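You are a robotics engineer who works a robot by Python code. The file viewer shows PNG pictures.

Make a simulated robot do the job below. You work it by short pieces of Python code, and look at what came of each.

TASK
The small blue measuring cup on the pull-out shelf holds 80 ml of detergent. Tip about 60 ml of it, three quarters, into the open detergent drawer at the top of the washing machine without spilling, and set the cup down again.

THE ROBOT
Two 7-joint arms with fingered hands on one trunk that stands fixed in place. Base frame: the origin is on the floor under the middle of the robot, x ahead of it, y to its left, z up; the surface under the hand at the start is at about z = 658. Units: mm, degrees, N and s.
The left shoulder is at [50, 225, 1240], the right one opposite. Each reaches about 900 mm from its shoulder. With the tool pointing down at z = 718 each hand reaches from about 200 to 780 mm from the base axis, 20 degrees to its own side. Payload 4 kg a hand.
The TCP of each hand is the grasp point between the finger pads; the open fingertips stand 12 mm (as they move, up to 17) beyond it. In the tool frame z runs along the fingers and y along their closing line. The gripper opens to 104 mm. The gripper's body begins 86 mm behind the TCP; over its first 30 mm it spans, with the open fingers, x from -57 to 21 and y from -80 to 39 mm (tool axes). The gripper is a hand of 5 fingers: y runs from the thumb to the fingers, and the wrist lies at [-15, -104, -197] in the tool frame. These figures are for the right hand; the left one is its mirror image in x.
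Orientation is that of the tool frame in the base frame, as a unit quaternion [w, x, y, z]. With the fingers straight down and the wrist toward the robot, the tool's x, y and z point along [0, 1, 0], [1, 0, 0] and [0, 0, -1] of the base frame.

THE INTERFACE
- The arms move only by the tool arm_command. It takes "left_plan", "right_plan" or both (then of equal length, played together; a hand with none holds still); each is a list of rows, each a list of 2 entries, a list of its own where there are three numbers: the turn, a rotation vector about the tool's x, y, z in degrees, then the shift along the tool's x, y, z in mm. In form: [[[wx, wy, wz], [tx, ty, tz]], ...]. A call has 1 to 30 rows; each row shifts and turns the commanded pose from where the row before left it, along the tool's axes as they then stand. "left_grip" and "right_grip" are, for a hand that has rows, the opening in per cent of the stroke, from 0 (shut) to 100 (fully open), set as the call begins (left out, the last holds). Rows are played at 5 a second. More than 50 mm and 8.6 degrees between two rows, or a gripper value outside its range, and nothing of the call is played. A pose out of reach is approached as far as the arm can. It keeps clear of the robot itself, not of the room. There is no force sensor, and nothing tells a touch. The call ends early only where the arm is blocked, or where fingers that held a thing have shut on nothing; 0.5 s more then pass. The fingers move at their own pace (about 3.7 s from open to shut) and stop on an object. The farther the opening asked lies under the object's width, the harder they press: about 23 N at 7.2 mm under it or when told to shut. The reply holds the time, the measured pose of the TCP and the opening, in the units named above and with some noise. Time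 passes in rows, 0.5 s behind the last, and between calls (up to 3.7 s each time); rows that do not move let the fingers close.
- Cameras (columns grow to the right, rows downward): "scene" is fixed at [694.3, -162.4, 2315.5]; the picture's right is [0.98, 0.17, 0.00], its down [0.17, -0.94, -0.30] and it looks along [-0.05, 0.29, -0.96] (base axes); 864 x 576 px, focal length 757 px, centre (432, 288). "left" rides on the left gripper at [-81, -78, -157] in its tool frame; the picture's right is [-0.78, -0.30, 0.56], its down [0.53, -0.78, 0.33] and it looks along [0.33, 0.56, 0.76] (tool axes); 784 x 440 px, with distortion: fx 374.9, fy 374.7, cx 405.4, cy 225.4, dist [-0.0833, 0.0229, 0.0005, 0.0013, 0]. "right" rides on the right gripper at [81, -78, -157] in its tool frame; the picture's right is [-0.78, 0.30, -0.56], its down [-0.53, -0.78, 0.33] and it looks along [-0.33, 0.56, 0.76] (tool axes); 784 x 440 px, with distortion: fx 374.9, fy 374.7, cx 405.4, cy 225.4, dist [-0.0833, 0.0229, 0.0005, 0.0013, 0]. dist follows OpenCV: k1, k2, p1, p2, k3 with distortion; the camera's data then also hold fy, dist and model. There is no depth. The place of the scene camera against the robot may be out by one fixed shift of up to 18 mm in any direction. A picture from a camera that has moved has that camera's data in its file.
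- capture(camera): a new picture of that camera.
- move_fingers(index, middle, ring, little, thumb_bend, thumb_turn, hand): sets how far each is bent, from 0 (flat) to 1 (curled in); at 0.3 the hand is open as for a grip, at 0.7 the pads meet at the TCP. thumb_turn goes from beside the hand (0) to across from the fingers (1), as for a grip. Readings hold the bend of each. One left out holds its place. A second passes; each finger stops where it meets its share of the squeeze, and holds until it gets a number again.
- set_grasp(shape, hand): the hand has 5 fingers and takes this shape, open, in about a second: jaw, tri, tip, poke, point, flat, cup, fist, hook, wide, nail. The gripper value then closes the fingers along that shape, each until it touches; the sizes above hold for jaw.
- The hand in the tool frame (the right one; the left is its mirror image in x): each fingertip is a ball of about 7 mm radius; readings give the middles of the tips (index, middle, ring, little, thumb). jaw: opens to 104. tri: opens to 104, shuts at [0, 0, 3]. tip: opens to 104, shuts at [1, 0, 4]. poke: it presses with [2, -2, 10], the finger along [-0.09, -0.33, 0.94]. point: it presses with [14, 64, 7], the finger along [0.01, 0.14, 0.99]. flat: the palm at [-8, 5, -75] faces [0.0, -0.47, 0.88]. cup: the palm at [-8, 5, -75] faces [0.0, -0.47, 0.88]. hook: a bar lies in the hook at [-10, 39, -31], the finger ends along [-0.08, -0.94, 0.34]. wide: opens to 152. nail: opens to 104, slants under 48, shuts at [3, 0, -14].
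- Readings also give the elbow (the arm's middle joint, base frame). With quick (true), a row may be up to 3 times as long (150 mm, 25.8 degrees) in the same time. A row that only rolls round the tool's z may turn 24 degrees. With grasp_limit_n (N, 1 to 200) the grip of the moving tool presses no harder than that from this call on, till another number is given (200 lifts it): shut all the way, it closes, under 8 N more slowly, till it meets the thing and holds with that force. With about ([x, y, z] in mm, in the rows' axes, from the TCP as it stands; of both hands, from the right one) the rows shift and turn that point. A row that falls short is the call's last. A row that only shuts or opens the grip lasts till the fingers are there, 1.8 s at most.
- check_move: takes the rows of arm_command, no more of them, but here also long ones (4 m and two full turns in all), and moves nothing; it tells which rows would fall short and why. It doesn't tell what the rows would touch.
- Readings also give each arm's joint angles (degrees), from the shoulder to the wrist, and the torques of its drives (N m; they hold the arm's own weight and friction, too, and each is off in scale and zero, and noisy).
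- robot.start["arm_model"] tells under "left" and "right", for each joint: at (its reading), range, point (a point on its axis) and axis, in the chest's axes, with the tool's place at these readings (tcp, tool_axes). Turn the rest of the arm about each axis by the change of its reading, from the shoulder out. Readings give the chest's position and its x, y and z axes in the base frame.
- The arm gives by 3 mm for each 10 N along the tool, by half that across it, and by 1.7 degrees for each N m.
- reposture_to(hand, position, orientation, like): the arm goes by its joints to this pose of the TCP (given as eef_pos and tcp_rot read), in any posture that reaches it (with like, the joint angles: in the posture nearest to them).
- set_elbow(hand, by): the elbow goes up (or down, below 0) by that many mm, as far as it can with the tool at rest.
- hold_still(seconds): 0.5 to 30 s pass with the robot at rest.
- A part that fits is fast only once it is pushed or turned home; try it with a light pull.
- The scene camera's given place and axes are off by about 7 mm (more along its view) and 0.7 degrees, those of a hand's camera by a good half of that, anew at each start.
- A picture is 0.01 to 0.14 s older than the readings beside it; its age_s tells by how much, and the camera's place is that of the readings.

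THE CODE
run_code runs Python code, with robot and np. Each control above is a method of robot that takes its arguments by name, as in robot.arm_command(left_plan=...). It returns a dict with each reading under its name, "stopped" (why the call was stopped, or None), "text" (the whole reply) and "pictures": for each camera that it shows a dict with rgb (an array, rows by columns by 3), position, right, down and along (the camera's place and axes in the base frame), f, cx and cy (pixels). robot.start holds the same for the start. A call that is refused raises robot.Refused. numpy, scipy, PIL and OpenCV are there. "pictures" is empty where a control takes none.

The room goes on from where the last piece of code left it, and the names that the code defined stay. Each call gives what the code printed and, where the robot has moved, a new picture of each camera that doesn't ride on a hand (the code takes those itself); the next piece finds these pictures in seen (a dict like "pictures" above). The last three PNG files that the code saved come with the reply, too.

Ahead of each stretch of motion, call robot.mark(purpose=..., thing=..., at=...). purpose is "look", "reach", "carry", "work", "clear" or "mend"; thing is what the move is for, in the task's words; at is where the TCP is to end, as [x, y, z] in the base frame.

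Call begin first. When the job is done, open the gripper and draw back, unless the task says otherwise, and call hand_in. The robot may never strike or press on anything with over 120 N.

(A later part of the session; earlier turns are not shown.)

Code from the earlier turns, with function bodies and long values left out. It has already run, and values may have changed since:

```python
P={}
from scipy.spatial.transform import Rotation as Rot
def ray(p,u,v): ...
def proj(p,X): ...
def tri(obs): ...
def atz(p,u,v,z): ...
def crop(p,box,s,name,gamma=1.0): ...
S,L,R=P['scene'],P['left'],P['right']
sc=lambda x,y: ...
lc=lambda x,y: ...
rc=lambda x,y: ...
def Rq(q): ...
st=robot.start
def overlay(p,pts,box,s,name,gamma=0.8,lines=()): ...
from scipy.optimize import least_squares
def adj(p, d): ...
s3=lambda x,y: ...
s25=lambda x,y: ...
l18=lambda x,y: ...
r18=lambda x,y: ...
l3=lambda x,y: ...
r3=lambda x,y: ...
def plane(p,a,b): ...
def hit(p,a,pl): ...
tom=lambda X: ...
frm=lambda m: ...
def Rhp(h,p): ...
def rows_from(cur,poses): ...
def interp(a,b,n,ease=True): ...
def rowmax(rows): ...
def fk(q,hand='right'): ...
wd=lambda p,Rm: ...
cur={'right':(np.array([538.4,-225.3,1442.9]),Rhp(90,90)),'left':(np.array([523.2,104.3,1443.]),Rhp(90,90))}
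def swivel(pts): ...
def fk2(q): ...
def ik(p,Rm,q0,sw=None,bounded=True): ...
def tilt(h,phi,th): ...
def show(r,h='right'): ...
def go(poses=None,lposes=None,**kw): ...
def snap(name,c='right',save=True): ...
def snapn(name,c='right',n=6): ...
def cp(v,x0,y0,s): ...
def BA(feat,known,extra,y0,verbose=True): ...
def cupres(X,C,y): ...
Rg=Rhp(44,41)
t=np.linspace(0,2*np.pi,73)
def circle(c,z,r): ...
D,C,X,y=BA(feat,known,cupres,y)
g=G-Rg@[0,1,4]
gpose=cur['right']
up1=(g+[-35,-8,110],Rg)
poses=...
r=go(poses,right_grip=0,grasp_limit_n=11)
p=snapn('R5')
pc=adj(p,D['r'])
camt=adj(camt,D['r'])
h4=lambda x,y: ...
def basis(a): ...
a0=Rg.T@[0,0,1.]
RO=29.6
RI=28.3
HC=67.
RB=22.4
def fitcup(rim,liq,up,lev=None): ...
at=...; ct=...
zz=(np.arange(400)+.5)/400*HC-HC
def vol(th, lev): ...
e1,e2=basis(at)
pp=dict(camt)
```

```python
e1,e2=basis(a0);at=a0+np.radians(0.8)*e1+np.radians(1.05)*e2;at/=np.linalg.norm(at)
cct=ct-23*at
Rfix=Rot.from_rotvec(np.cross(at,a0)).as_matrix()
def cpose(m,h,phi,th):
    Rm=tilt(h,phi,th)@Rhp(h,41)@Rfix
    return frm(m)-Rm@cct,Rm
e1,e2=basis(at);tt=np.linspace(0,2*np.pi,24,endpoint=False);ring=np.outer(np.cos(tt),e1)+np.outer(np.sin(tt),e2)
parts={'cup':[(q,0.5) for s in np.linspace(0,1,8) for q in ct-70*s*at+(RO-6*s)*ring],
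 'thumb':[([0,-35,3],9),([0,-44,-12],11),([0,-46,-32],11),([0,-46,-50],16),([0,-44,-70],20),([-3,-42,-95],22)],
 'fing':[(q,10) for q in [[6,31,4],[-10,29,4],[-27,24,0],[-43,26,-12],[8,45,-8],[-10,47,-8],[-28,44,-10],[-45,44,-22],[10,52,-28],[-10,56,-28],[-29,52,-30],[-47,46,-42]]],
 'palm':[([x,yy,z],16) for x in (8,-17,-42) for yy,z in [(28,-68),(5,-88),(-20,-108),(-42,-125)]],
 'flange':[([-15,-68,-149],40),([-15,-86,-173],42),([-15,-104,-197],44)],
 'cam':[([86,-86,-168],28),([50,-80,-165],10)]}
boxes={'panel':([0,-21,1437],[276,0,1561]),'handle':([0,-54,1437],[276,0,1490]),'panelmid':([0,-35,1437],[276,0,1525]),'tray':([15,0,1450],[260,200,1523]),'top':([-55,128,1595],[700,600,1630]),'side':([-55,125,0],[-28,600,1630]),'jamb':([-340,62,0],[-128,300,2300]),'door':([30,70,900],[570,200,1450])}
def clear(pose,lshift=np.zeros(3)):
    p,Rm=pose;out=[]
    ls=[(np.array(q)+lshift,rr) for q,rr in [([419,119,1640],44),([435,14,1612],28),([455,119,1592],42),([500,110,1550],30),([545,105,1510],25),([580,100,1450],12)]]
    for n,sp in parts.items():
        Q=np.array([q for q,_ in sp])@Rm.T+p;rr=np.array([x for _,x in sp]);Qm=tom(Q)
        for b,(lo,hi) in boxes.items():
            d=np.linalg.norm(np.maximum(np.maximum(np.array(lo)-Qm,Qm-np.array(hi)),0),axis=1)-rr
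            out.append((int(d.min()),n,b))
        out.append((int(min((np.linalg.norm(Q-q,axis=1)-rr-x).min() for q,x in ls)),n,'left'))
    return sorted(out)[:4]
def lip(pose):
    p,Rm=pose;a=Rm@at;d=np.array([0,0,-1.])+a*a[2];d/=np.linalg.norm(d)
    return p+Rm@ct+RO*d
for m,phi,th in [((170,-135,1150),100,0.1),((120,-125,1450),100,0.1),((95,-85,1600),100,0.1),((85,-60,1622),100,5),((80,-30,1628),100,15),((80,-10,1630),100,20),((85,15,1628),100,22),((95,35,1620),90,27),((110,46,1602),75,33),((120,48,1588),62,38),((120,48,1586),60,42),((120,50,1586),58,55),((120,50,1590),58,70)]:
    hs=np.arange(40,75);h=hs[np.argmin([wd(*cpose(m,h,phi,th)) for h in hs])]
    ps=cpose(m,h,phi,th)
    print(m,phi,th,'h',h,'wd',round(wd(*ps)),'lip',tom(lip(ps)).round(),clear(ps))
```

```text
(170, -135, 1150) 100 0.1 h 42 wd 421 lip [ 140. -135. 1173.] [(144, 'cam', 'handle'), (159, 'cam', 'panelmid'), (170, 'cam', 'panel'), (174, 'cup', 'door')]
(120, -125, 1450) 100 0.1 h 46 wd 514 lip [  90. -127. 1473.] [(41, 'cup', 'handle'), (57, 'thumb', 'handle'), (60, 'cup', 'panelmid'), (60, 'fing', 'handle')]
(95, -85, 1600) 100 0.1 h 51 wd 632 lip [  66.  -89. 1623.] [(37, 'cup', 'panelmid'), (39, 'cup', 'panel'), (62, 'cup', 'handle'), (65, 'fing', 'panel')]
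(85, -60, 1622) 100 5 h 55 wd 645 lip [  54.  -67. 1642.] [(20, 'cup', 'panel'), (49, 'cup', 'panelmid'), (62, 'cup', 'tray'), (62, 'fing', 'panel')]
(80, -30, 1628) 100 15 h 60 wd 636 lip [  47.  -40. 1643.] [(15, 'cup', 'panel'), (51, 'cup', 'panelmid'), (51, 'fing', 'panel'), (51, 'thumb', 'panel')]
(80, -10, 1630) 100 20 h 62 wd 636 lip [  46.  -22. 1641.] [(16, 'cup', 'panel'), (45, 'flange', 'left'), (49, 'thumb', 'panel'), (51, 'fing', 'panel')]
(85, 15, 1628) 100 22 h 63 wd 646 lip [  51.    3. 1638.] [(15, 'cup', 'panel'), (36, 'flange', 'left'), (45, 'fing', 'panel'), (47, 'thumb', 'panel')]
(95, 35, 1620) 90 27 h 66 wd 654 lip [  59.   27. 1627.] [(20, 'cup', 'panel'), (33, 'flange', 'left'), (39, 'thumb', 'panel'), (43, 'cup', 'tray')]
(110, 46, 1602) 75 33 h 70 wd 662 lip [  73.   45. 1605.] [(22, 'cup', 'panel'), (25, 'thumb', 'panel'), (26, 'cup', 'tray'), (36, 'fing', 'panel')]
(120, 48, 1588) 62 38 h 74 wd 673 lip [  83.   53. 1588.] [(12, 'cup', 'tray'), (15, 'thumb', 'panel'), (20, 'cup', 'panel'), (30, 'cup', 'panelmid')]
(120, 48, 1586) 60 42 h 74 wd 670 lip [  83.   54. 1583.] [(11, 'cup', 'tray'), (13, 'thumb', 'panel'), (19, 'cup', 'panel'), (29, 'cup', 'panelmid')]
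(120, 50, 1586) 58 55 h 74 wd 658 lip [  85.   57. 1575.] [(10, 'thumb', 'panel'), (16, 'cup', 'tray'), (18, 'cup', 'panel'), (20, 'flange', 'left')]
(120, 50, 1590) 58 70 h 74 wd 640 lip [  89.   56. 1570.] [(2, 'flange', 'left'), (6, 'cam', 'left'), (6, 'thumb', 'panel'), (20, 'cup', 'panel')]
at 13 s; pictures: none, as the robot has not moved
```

```python
from scipy.interpolate import PchipInterpolator, CubicSpline
from scipy.spatial.transform import RotationSpline
def spline(wps,n,wrot=3.0,ramp=0.25):
    ps=np.array([w[0] for w in wps]);Rs=Rot.from_matrix([w[1] for w in wps])
    d=np.sqrt(np.linalg.norm(np.diff(ps,axis=0),axis=1)**2+(wrot*np.degrees((Rs[:-1].inv()*Rs[1:]).magnitude()))**2)
    s=np.r_[0,np.cumsum(d)]/d.sum()
    x=(np.arange(n)+.5)/n;v=np.sin(np.pi/2*np.clip(np.minimum(x,1-x)/ramp,0,1));u=np.clip(np.cumsum(v)/v.sum(),0,1)
    f=PchipInterpolator(s,tom(ps));rv=PchipInterpolator(s,(Rs*Rs[0].inv()).as_rotvec())
    return [(frm(f(k)),(Rot.from_rotvec(rv(k))*Rs[0]).as_matrix()) for k in u]
A=cpose((90,-80,1618),55,100,4)
wps=[cur['right'],cpose((175,-115,1130),45,100,0),cpose((125,-125,1450),49,100,0),A]
poses=spline(wps,26)
lsh=np.array([-110,30,-150.])
lend=(cur['left'][0]+lsh,cur['left'][1])
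lposes=interp(cur['left'],lend,14);lposes+=[lend]*(len(poses)-len(lposes))
ck=robot.check_move(right_plan=rows_from(cur['right'],poses),left_plan=rows_from(cur['left'],lposes))['text']
print(ck,rowmax(rows_from(cur['right'],poses)),min(clear(q,lsh)[0] for q in poses))
if ck.startswith('every'):
    robot.mark(purpose='carry',thing='small blue measuring cup',at=cpose((118,50,1595),72,66,35)[0].round().tolist())
    r=go(poses,lposes)
    print(r['right_fingertips'])
    crop(snapn('R6'),(0,0,784,440),1.8,'b.png',0.8)
    crop(snapn('S6','scene'),(200,100,700,576),2.2,'a.png',0.8)
    crop(snapn('L6','left'),(0,0,784,440),1.5,'c.png',0.8)
```

```text
every row is in reach
left fingertips at the last pose, as now bent (base frame): [[471.0, 128.0, 1290.0], [472.0, 145.0, 1289.0], [473.0, 162.0, 1293.0], [470.0, 177.0, 1312.0], [354.0, 134.0, 1291.0]]
right fingertips at the last pose, as now bent (base frame): [[653.0, -59.0, 1627.0], [646.0, -68.0, 1614.0], [635.0, -76.0, 1604.0], [626.0, -93.0, 1601.0], [597.0, -25.0, 1617.0]] (np.float64(1.5164073979455461), np.float64(38.91986317641868)) (30, 'cup', 'handle')
rowmax (np.float64(1.5164073979455461), np.float64(38.91986317641868))
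t 18.2 stopped None right pos [ 623.9  -47.6 1620.5] err [ 1.16 -2.75 -0.89] roterr [ 0.17 -0.17 -0.06]
 q [126.5, 8.0, -50.3, 48.8, 53.7, -93.4, 84.4] elbow [320.3, -260.1, 1455.7] width 47.7
t 18.2 stopped None left pos [ 412.5  133.2 1292.8] err [-0.7 -1.1 -0.2] roterr [-0.  0.  0.]
 q [138.2, 45.9, -94.8, 121.5, -81.6, 88.7, -104.8] elbow [223.4, 461.7, 1428.2] width 103.5
[[5.9, 31.3, 4.5], [-10.3, 29.0, 3.7], [-26.6, 23.9, 0.5], [-42.7, 26.5, -12.3], [-0.2, -35.1, 3.3]]
at 18 s; pictures: scene, b.png, a.png, c.png
```

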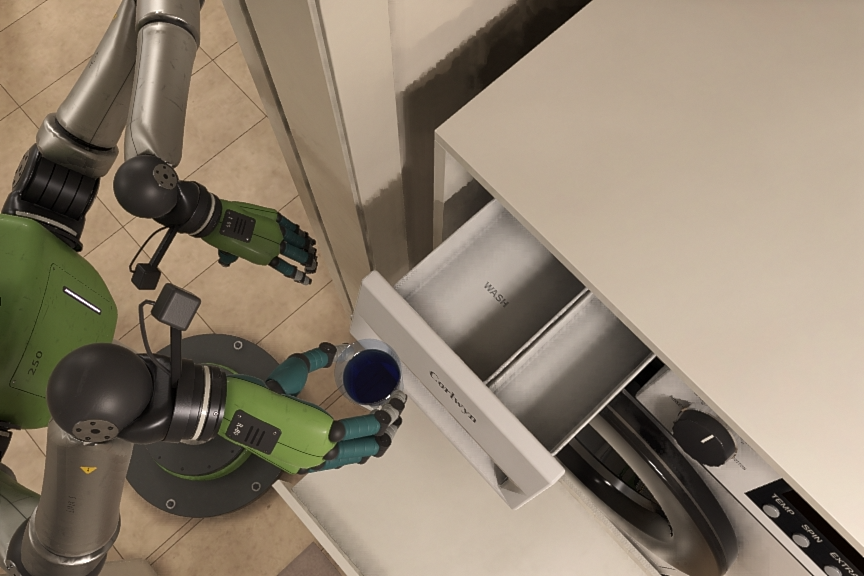

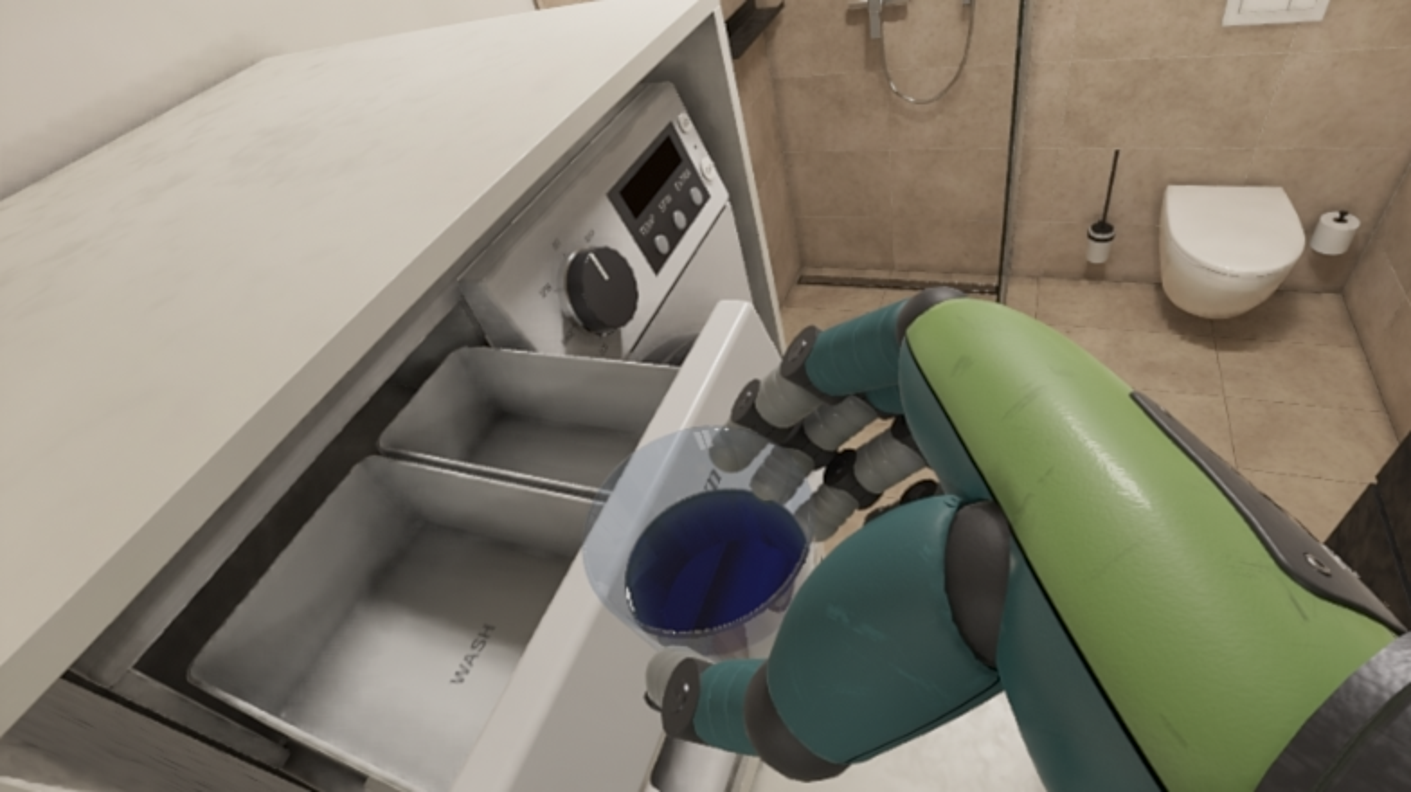

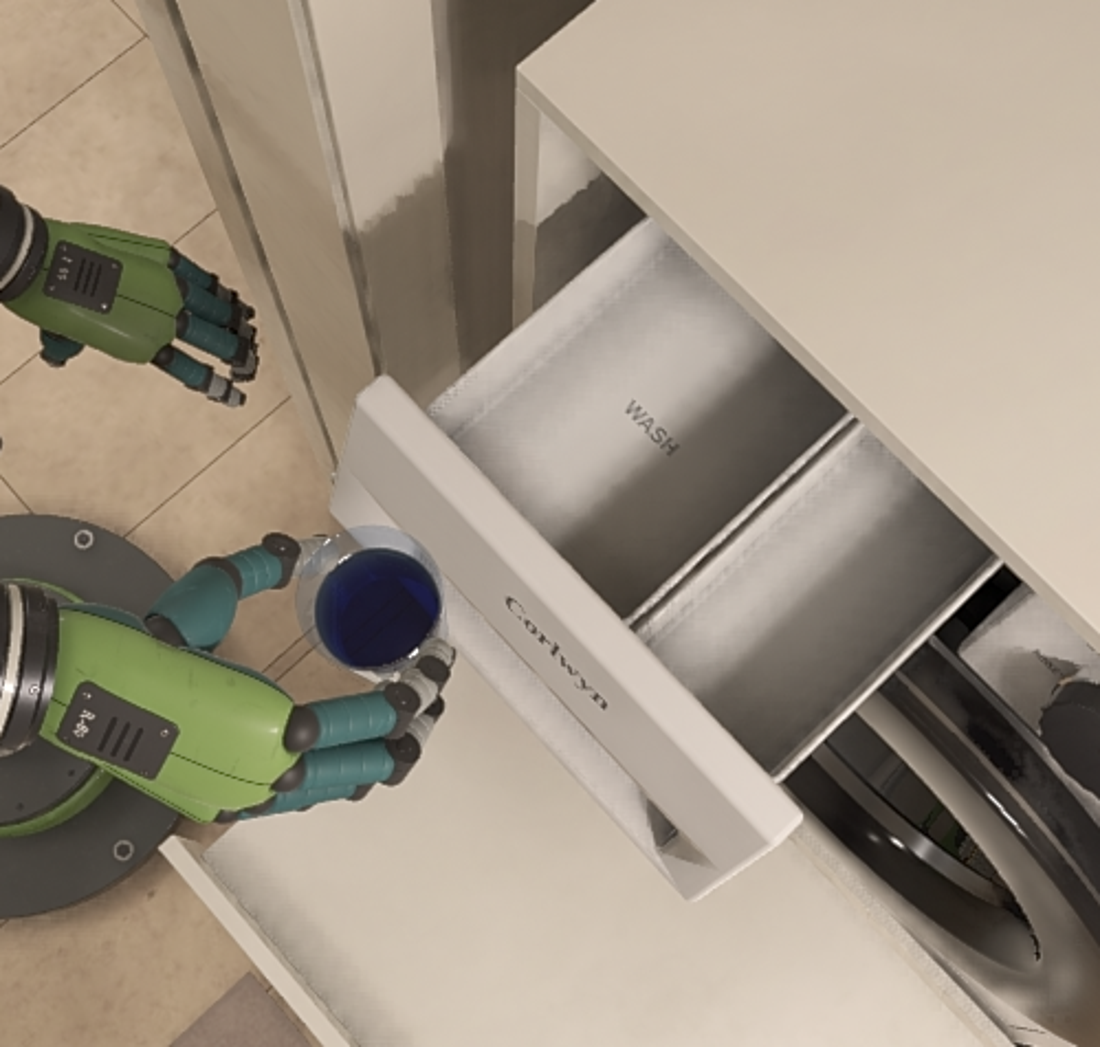

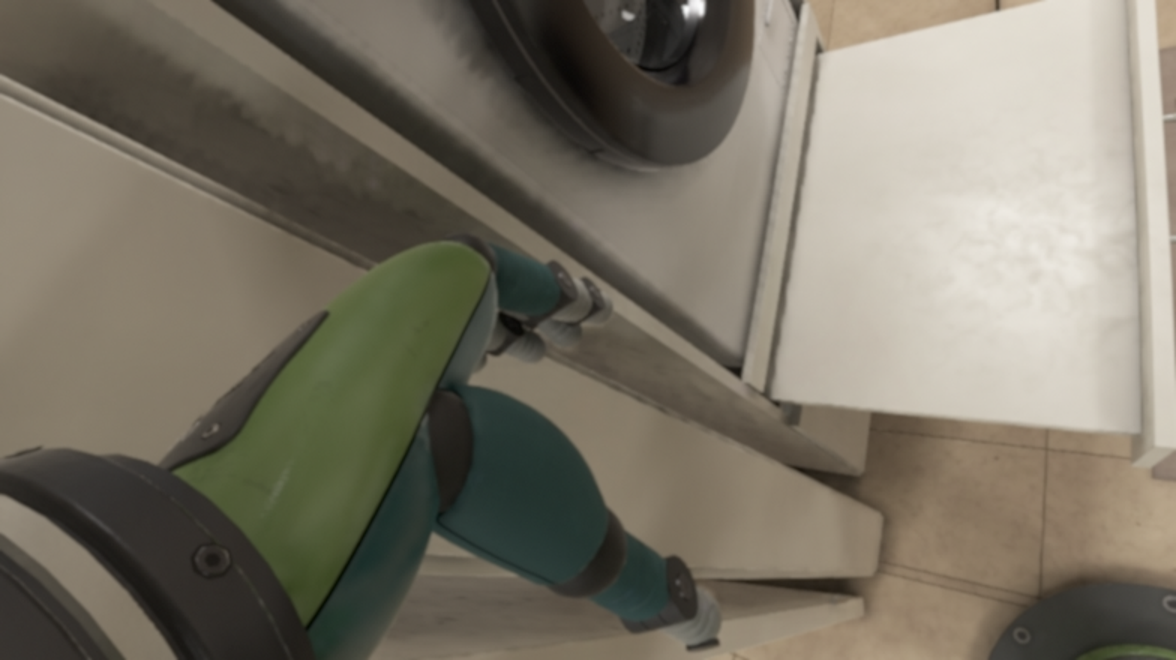

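```python
cR=adj(P['R6'],D['r']);cS=adj(P['S6'],D['s'])
s22=lambda x,y:(200+x/2.2-.5,100+y/2.2-.5)
f18=lambda x,y:(x/1.8-.5,y/1.8-.5)
for n,a,b in [('panel TR back',(803,818),(720,300)),('panel TR front',(775,845),(750,303)),('WASH',(652,428),(472,654)),('knob',(1118,748),(597,266))]:
    Xq,e=tri([(cS,*s22(*a)),(cR,*f18(*b))]);print(n,tom(Xq),e)
pl=plane(cS,(435,131),(863,530))
print('top edge',[tom(hit(cR,f18(*q),pl)) for q in [(0,668),(300,368),(690,10)]])
pl=plane(cS,s22(387,375),s22(803,818))
print('panel back edge',[tom(hit(cR,f18(*q),pl)) for q in [(452,790),(560,587),(680,367)]])
def boxl(lo,hi):
    return [frm([[lo[0],lo[1],hi[2]],[hi[0],lo[1],hi[2]],[hi[0],hi[1],hi[2]],[lo[0],hi[1],hi[2]],[lo[0],lo[1],hi[2]]])]
def dense(l): return np.concatenate([np.linspace(a,b,12) for a,b in zip(l[:-1],l[1:])])
mp=(np.array(r['right_eef_pos']),Rq(r['right_tcp_rot']))
rimc=lambda mp:(ct+RO*(np.outer(np.cos(t),e1)+np.outer(np.sin(t),e2)))@mp[1].T+mp[0]
lines=[dense(l) for l in boxl(*boxes['panel'])+boxl([17,0,0],[158,195,1522])]+[rimc(mp)]
overlay(cR,[],(0,100,560,440),2.4,'b.png',lines=lines)
allp=np.array([q for k in ('thumb','fing','palm','flange','cam') for q,_ in parts[k]])
overlay(cS,allp@mp[1].T+mp[0],(30,180,670,520),2.2,'a.png',lines=lines)
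```

```text
panel TR back [ 272.29   -1.64 1562.5 ] [1.3, 1.3]
panel TR front [ 272.27  -18.6  1561.68] [1.0, 1.0]
WASH [  86.37   98.87 1460.56] [0.4, 0.4]
knob [ 350.35  134.53 1524.  ] [2.0, 2.0]
top edge [array([  -5.71,  126.96, 1626.88]), array([ 132.26,  130.29, 1626.51]), array([ 604.64,  144.17, 1618.88])]
panel back edge [array([  20.49,   -2.18, 1561.75]), array([  94.83,   -2.86, 1564.88]), array([ 212.79,   -3.73, 1568.61])]
at 18 s; pictures: b.png, a.png
```

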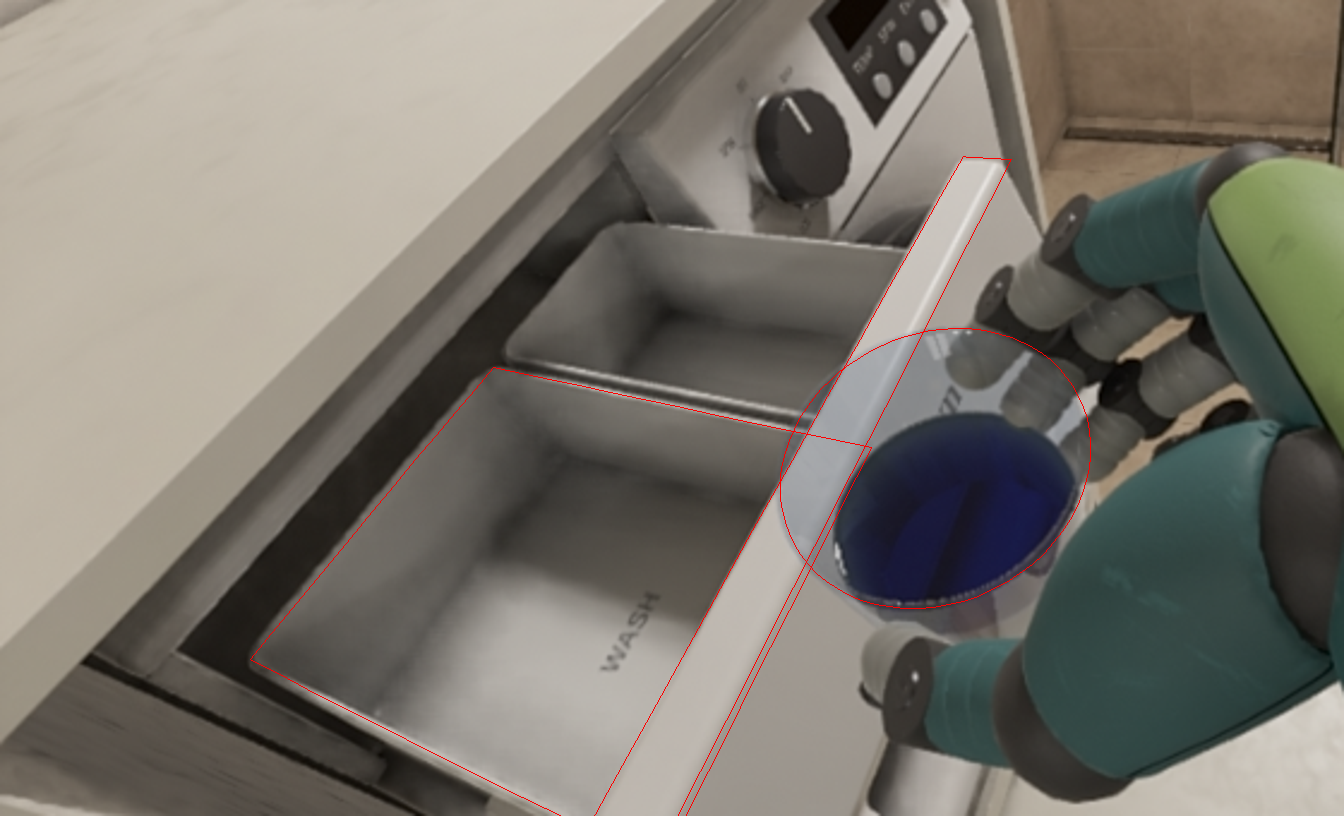

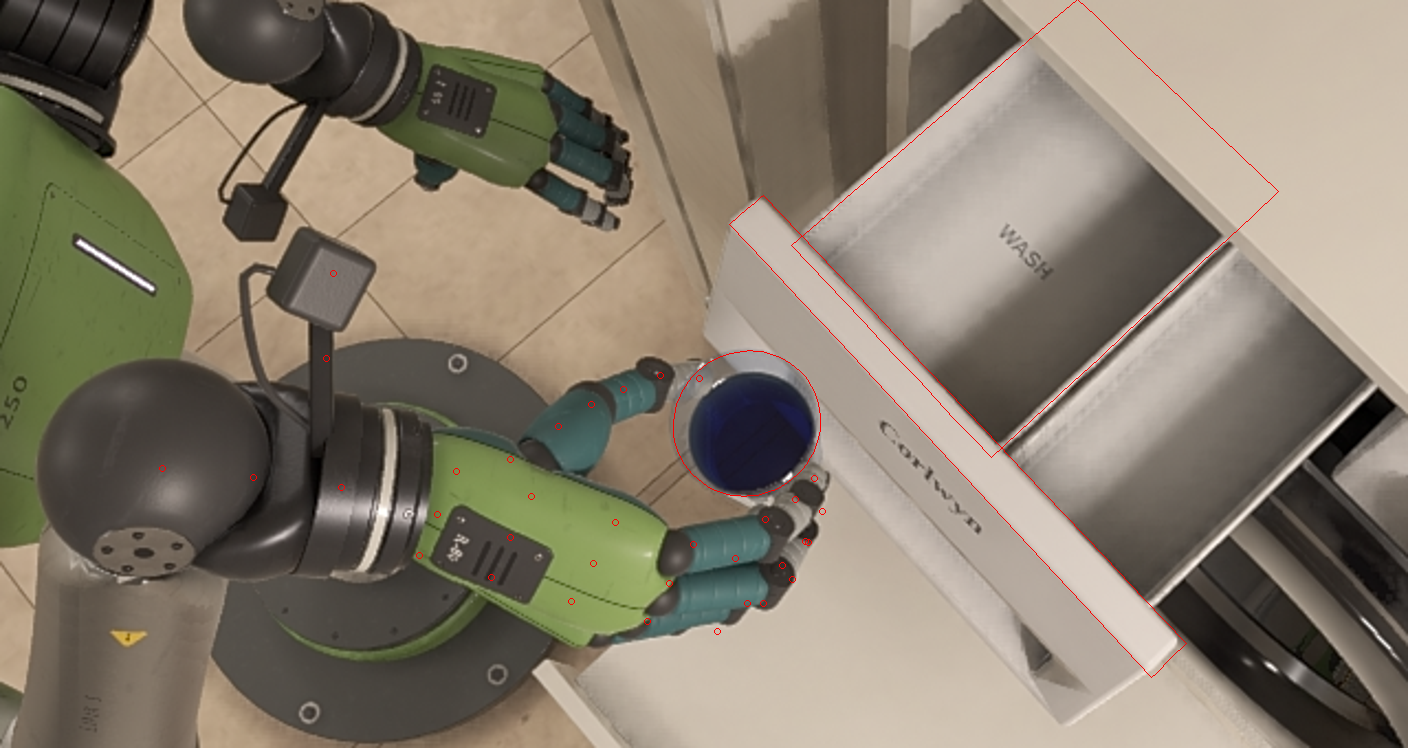

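```python
boxes['panel']=([0,-22,1437],[276,0,1564])
B=cpose((118,53,1596),71,64,35)
wps=[cur['right'],cpose((85,-55,1630),58,100,10),cpose((82,-15,1634),62,100,19),cpose((88,20,1631),65,97,24),cpose((103,43,1616),68,82,30),B]
poses=spline(wps,15)
for q in poses: print(round(wd(*q)),round(np.degrees(np.arccos((q[1]@at)[2]))),tom(lip(q)).round(),clear(q,lsh)[:2])
def pour(th):
    k=[35,42,55,70,76]
    f=lambda v:np.interp(th,k,v)
    return cpose((f([118,120,121,120,119]),f([53,56,59,61,61]),f([1596,1592,1592,1596,1598])),f([71,71,70,69,69]),f([64,59,56,55,55]),th)
pp_=[pour(th) for th in np.arange(38,76,3)]
for q in pp_: print(round(wd(*q)),round(np.degrees(np.arccos((q[1]@at)[2]))),tom(lip(q)).round(),clear(q,lsh)[:3])
ck=robot.check_move(right_plan=rows_from(cur['right'],poses+pp_))['text'];print(ck)
```

```text
637 5 [  59.  -84. 1640.] [(31, 'cup', 'panel'), (50, 'cup', 'panelmid')]
638 6 [  57.  -78. 1643.] [(26, 'cup', 'panel'), (52, 'cup', 'panelmid')]
640 9 [  54.  -68. 1647.] [(22, 'cup', 'panel'), (55, 'cup', 'panelmid')]
639 12 [  52.  -57. 1648.] [(19, 'cup', 'panel'), (55, 'cup', 'panelmid')]
638 15 [  50.  -44. 1648.] [(18, 'cup', 'panel'), (54, 'fing', 'panel')]
639 18 [  49.  -31. 1647.] [(17, 'cup', 'panel'), (51, 'thumb', 'panel')]
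641 21 [  49.  -17. 1645.] [(16, 'cup', 'panel'), (49, 'thumb', 'panel')]
646 23 [  51.   -2. 1642.] [(16, 'cup', 'panel'), (47, 'fing', 'panel')]
651 25 [  55.   12. 1639.] [(18, 'cup', 'panel'), (46, 'thumb', 'panel')]
657 27 [  59.   25. 1632.] [(20, 'cup', 'panel'), (40, 'thumb', 'panel')]
662 30 [  65.   37. 1622.] [(23, 'cup', 'panel'), (35, 'thumb', 'panel')]
668 32 [  71.   46. 1614.] [(25, 'cup', 'panel'), (31, 'thumb', 'panel')]
675 33 [  76.   53. 1606.] [(25, 'cup', 'panel'), (27, 'cup', 'tray')]
680 35 [  80.   57. 1600.] [(22, 'cup', 'tray'), (25, 'cup', 'panel')]
681 35 [  81.   58. 1598.] [(20, 'cup', 'tray'), (24, 'thumb', 'panel')]
681 38 [  82.   61. 1594.] [(19, 'cup', 'tray'), (24, 'thumb', 'panel'), (25, 'cup', 'panel')]
682 41 [  83.   63. 1591.] [(18, 'cup', 'tray'), (23, 'thumb', 'panel'), (25, 'cup', 'panel')]
681 44 [  84.   65. 1588.] [(18, 'cup', 'tray'), (23, 'thumb', 'panel'), (25, 'cup', 'panel')]
680 47 [  85.   66. 1586.] [(19, 'cup', 'tray'), (22, 'thumb', 'panel'), (25, 'cup', 'panel')]
679 50 [  85.   68. 1584.] [(20, 'cup', 'tray'), (22, 'thumb', 'panel'), (24, 'cup', 'panel')]
677 53 [  86.   69. 1582.] [(21, 'cup', 'tray'), (21, 'thumb', 'panel'), (24, 'cup', 'panel')]
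676 56 [  87.   70. 1581.] [(21, 'thumb', 'panel'), (22, 'cup', 'tray'), (24, 'cup', 'panel')]
674 59 [  87.   70. 1580.] [(21, 'thumb', 'panel'), (25, 'cup', 'panel'), (25, 'cup', 'tray')]
672 62 [  88.   70. 1579.] [(21, 'thumb', 'panel'), (25, 'cup', 'panel'), (27, 'cup', 'tray')]
670 65 [  89.   71. 1578.] [(20, 'thumb', 'panel'), (25, 'cup', 'panel'), (29, 'cup', 'tray')]
668 68 [  89.   71. 1577.] [(19, 'thumb', 'panel'), (26, 'cup', 'panel'), (31, 'cup', 'top')]
665 71 [  90.   71. 1576.] [(19, 'thumb', 'panel'), (27, 'cup', 'panel'), (31, 'cup', 'top')]
662 74 [  91.   71. 1575.] [(18, 'thumb', 'panel'), (28, 'cup', 'panel'), (31, 'cup', 'top')]
every row is in reach
right fingertips at the last pose, as now bent (base frame): [[752.0, 62.0, 1622.0], [751.0, 45.0, 1624.0], [745.0, 29.0, 1625.0], [737.0, 15.0, 1636.0], [712.0, 46.0, 1572.0]]
at 18 s; pictures: scene
```

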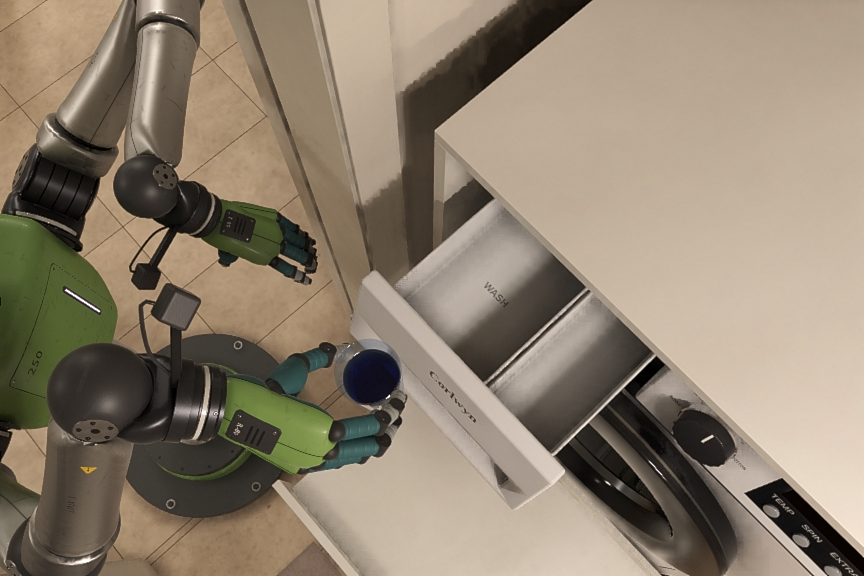

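```python
def pour(th):
    k=[35,42,55,70,76]
    f=lambda v:np.interp(th,k,v)
    return cpose((f([115,117,119,119,118]),f([47,50,54,58,58]),f([1592,1587,1586,1590,1592])),f([73,73,72,70,70]),f([65,59,56,55,55]),th)
wps=[cur['right'],cpose((85,-55,1630),58,100,10),cpose((82,-15,1634),62,100,18),cpose((87,18,1631),65,97,23),cpose((101,40,1615),69,82,29),pour(35)]
poses=spline(wps,15)
pp_=[pour(th) for th in np.arange(38,76,3)]
print([round(wd(*q)) for q in poses+pp_],min(clear(q,lsh)[0] for q in poses+pp_))
ck=robot.check_move(right_plan=rows_from(cur['right'],poses+pp_))['text'];print(ck)
def state(r):
    mp=(np.array(r['right_eef_pos']),Rq(r['right_tcp_rot']))
    print('tilt',np.degrees(np.arccos((mp[1]@at)[2])).round(2),'lip',tom(lip(mp)),r['right_fingertips'])
    return mp
if ck.startswith('every'):
    robot.mark(purpose='carry',thing='small blue measuring cup',at=pour(35)[0].round().tolist())
    r=go(poses);mp=state(r)
    p=snapn('R7');pp=dict(camt);pp['rgb']=p['rgb']
    overlay(pp,[],(200,160,560,440),3.5,'b.png',lines=[rimc((np.zeros(3),np.eye(3)))])
    crop(snapn('S7','scene'),(330,170,630,470),3.5,'a.png',0.8)
```

```text
[637, 638, 640, 640, 640, 641, 644, 648, 652, 657, 661, 665, 669, 671, 672, 672, 673, 672, 670, 669, 668, 667, 665, 663, 661, 660, 658, 654] (11, 'thumb', 'panel')
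every row is in reach
right fingertips at the last pose, as now bent (base frame): [[749.0, 60.0, 1616.0], [748.0, 43.0, 1617.0], [743.0, 27.0, 1619.0], [735.0, 13.0, 1630.0], [710.0, 44.0, 1565.0]]
rowmax (np.float64(4.1254839527014076), np.float64(15.493479252214295))
t 21.6 stopped None right pos [ 720.6   39.9 1595.3] err [ 2.05 -2.88 -0.5 ] roterr [ 0.26 -0.2  -0.13]
 q [127.5, -4.4, -67.9, 26.5, 64.1, -60.5, 49.7] elbow [320.1, -177.3, 1457.0] width 45.9
tilt 34.98 lip [  81.05   48.94 1593.39] [[5.9, 31.3, 4.5], [-12.1, 29.2, 5.1], [-26.8, 22.7, 0.2], [-42.7, 26.5, -12.3], [1.3, -34.6, 3.0]]
at 22 s; pictures: scene, b.png, a.png
```

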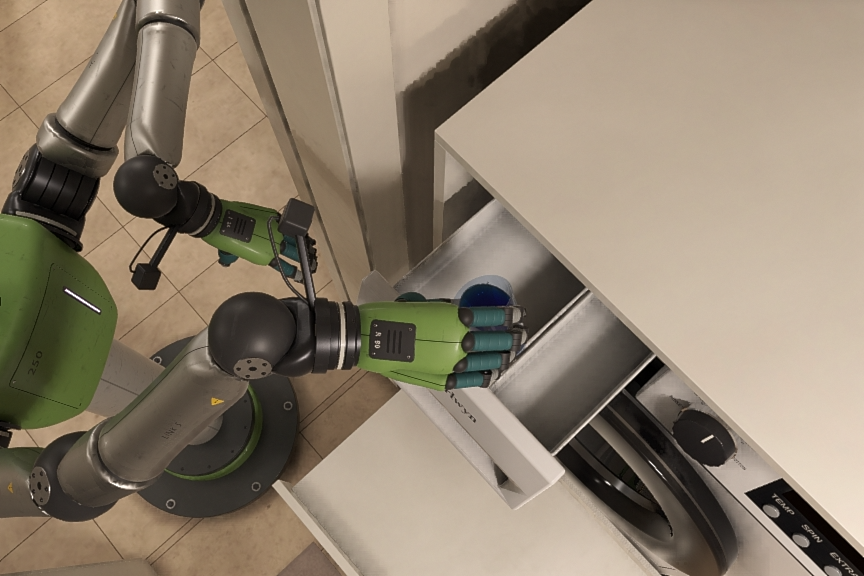

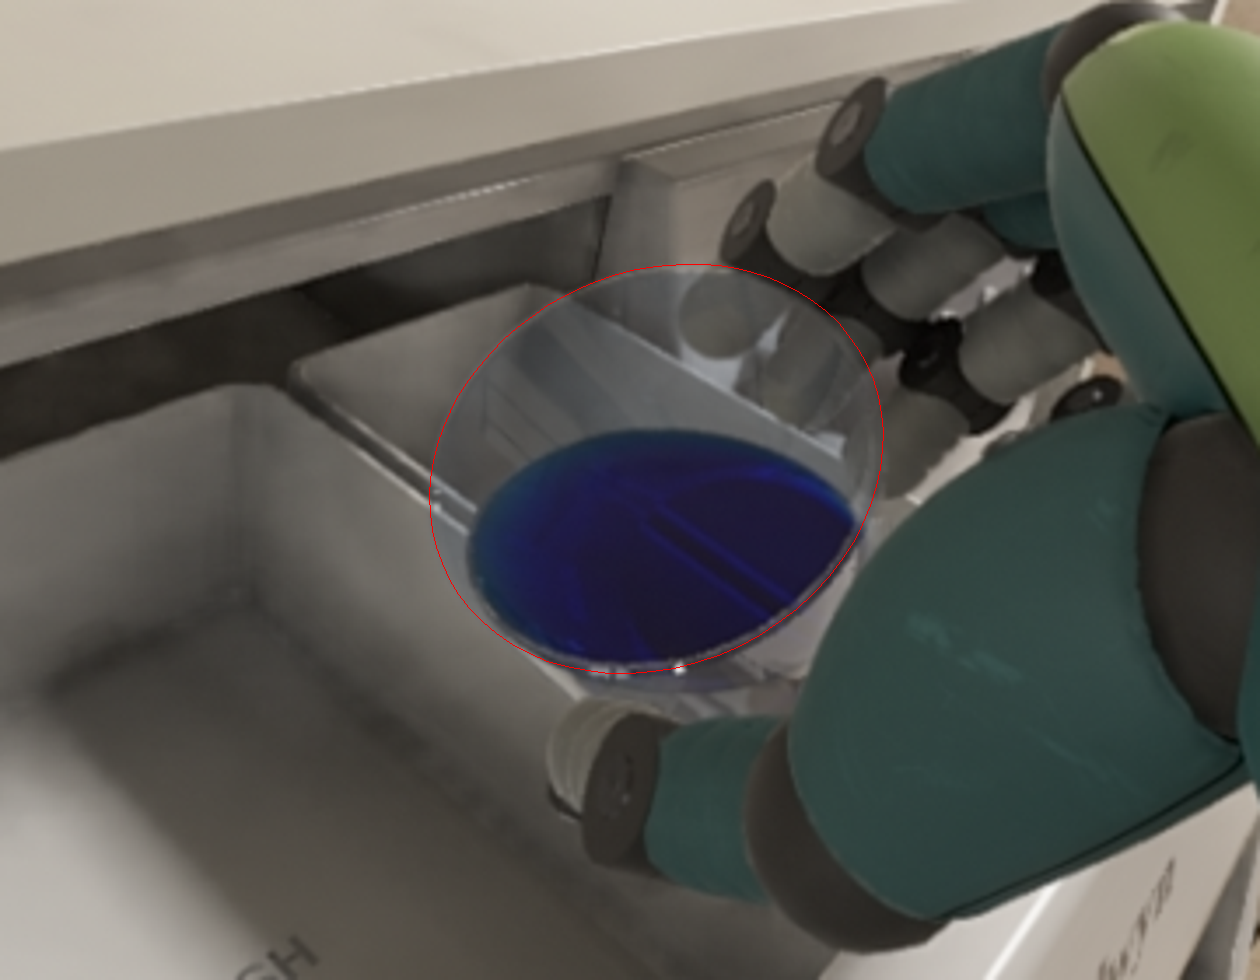

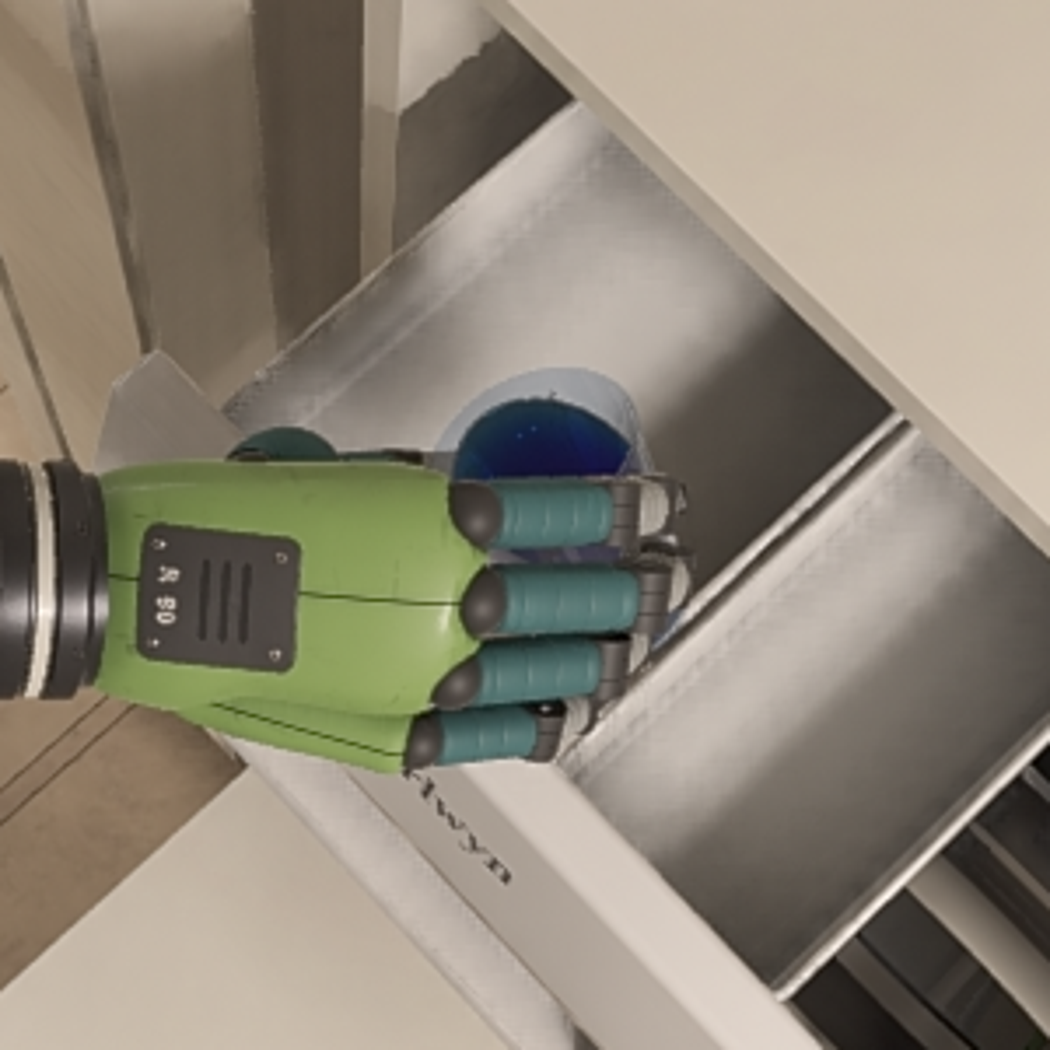

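```python
def liqcurve(up,lev,c=None,a=None,n=180):
    c=ct if c is None else c;a=at if a is None else a
    b1,b2=basis(a);ang=np.linspace(0,2*np.pi,n);rd=np.outer(np.cos(ang),b1)+np.outer(np.sin(ang),b2);k=(RI-RB)/HC
    s=(lev-RI*rd@up)/(a@up+k*rd@up)
    Q=c+np.outer(s,a)+rd*(RI+k*s)[:,None]
    return Q,s
def level(pts,up):
    def res(x):
        r=[]
        for q in pts:
            Q=hit(camt,q,(ct+up*x[0],up))-ct;s=Q@at
            r.append(np.linalg.norm(Q-s*at)-(RI+s*(RI-RB)/HC))
        return np.array(r)
    s=least_squares(res,[-22.]);th=np.degrees(np.arccos(up@at))
    print('tilt',th.round(1),'level',s.x.round(2),'over lip',(s.x[0]+RI*np.sin(np.radians(th))).round(2),'ml',round(vol(th,s.x[0]),1),s.fun.round(1))
    return s.x[0]
h35=lambda x,y:(200+x/3.5-.5,160+y/3.5-.5)
up=mp[1].T@[0,0,1.]
lv=level([h35(*q) for q in [(468,555),(485,505),(530,465),(590,438),(660,428),(740,440),(800,470),(850,515)]],up)
lt=mp[1].T@(lip(mp)-mp[0])
overlay(pp,[],(300,220,470,420),6,'b.png',lines=[liqcurve(up,lv)[0],np.linspace(lt,lt-up*60,10)])
crop(pp,(300,220,470,370),7,'c.png',0.8)
for th in (42,50,60,70):
    q=pour(th);l=lip(q);Q=np.array([x for x,_ in parts['thumb']])@q[1].T+q[0]
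    print(th,'stream to thumb centres',np.linalg.norm((Q-l)[:,:2],axis=1))
```

```text
tilt 35.0 level [-20.77] over lip -4.55 ml 78.2 [ 0.4  0.3  0.1  0.6  0.9 -0.1 -1.9 -2.1]
42 stream to thumb centres [23.14 32.5  45.71 57.26 69.18 85.99]
50 stream to thumb centres [25.51 33.95 46.53 57.85 69.64 86.24]
60 stream to thumb centres [27.68 35.21 47.12 58.39 70.38 87.23]
70 stream to thumb centres [28.98 35.85 47.34 58.84 71.47 89.16]
at 22 s; pictures: b.png, c.png
```

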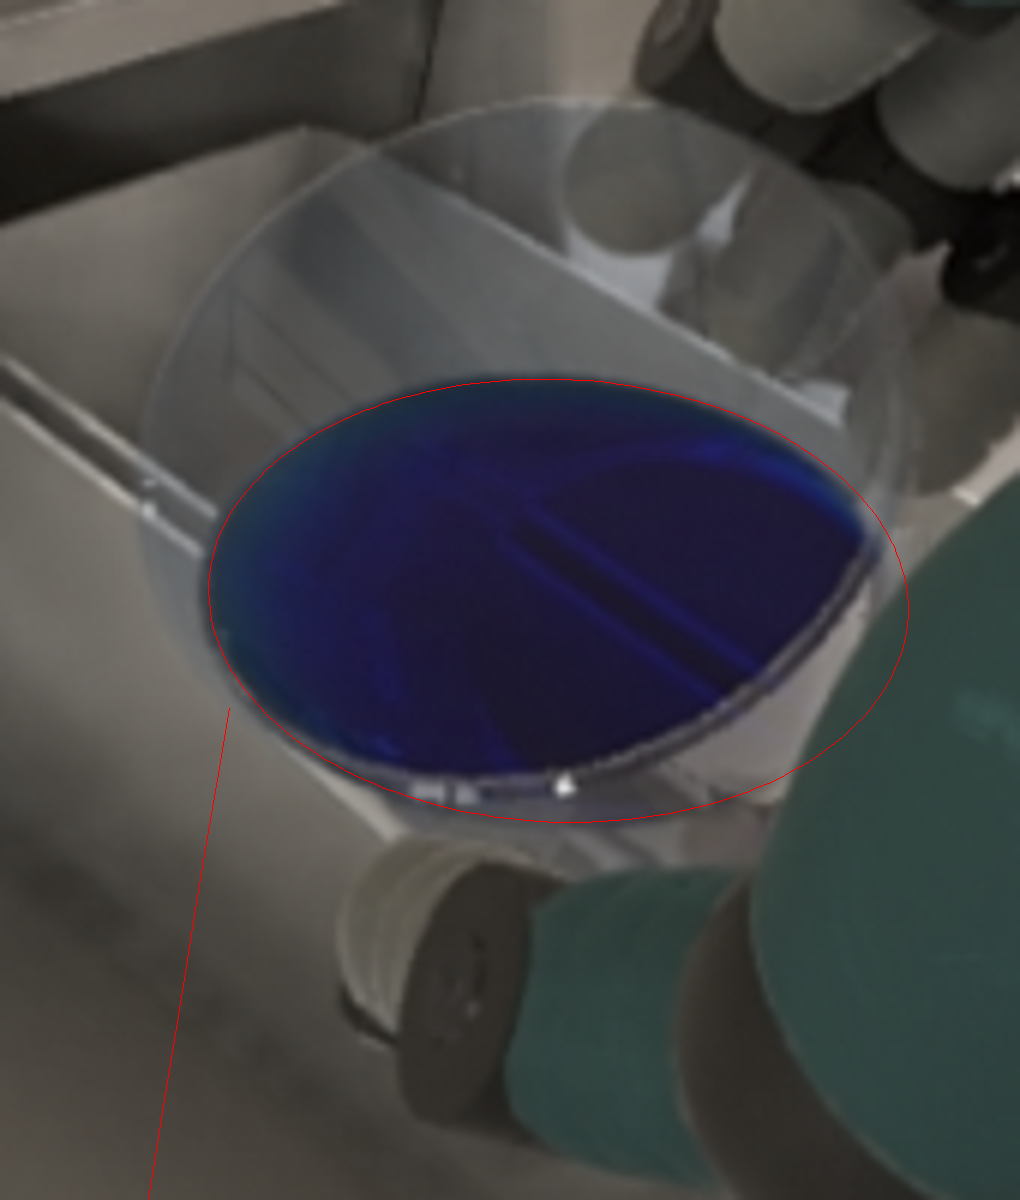

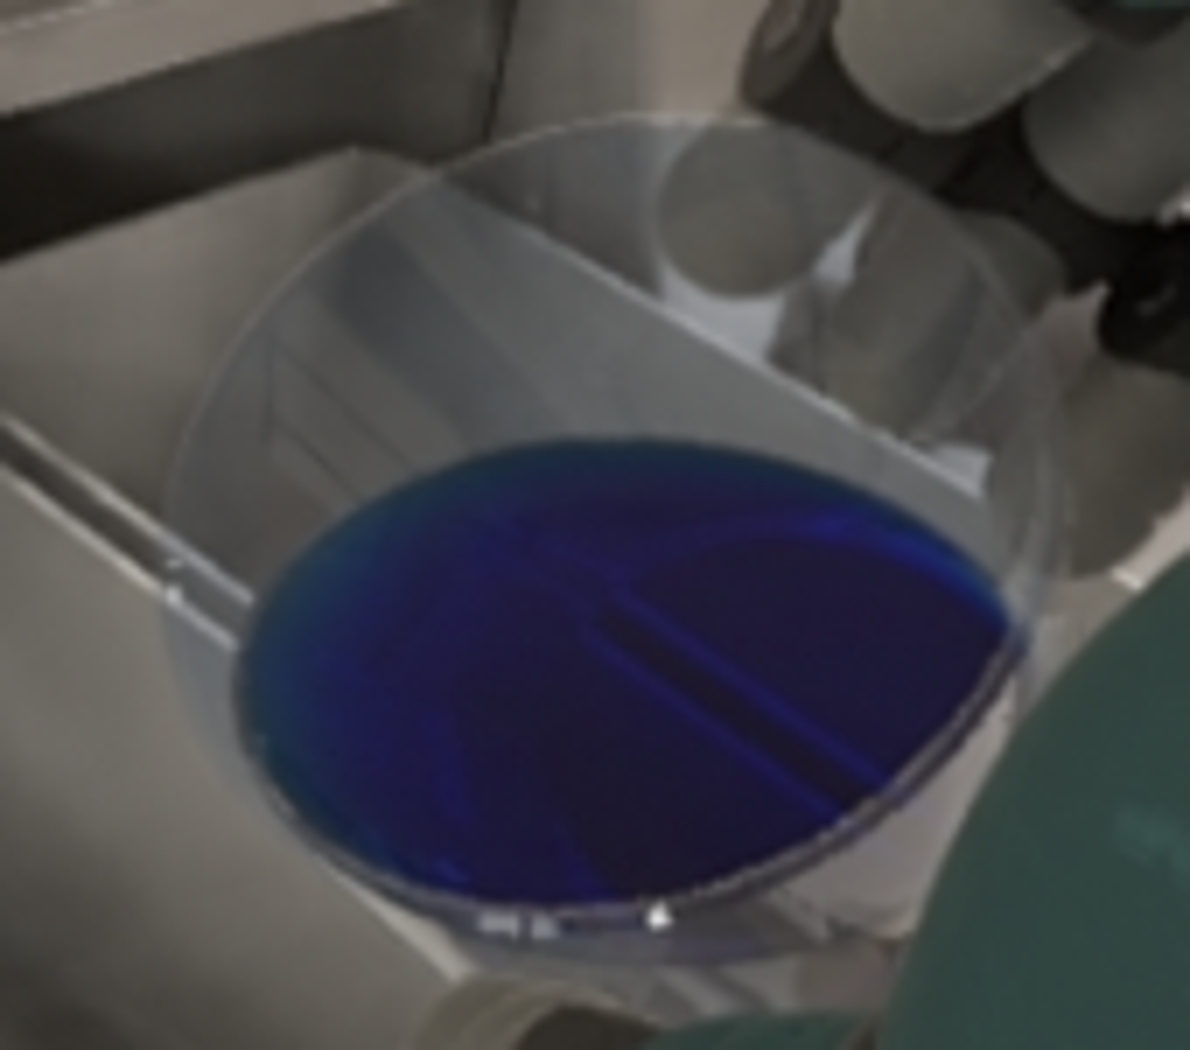

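```python
def pour(th):
    k=[35,42,55,70,76]
    f=lambda v:np.interp(th,k,v)
    return cpose((f([115,116,115,113,112]),f([47,51,56,60,60]),f([1592,1587,1586,1590,1592])),f([73,73,72,70,70]),f([65,59,56,55,55]),th)
ths=np.r_[36.5,38.5,40.5,np.linspace(42.3,62,15),63]
robot.mark(purpose='work',thing='detergent into the detergent drawer',at=pour(69)[0].round().tolist())
r=go([pour(x) for x in ths]);mp=state(r)
def look(name):
    p=snapn(name,n=3);pp=dict(camt);pp['rgb']=p['rgb']
    up=mp[1].T@[0,0,1.];th=np.arccos(up@at)
    Q,s=liqcurve(up,-RI*np.sin(th))
    overlay(pp,Q[(s>-HC)][::4],(300,220,470,420),6,'c.png',lines=[rimc((np.zeros(3),np.eye(3)))])
    crop(p,(0,0,784,440),1.6,'b.png',0.8)
    crop(snapn('S'+name,'scene',n=2),(330,170,630,470),3.5,'a.png',0.8)
    return pp,up
pp,up=look('R8')
```

```text
rowmax (np.float64(2.3111409382252286), np.float64(1.8956877077536651))
t 25.7 stopped None right pos [ 725.9   50.9 1592.5] err [ 2.33 -3.19  1.01] roterr [0.29 0.11 0.19]
 q [130.1, -5.4, -85.5, 34.1, 57.8, -56.4, 45.5] elbow [316.8, -173.8, 1465.9] width 45.6
tilt 62.71 lip [  85.05   66.54 1573.38] [[5.9, 31.3, 4.5], [-12.1, 29.2, 5.1], [-26.8, 22.7, 0.2], [-42.7, 26.5, -12.3], [1.3, -34.6, 3.0]]
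at 27 s; pictures: scene, c.png, b.png, a.png
```

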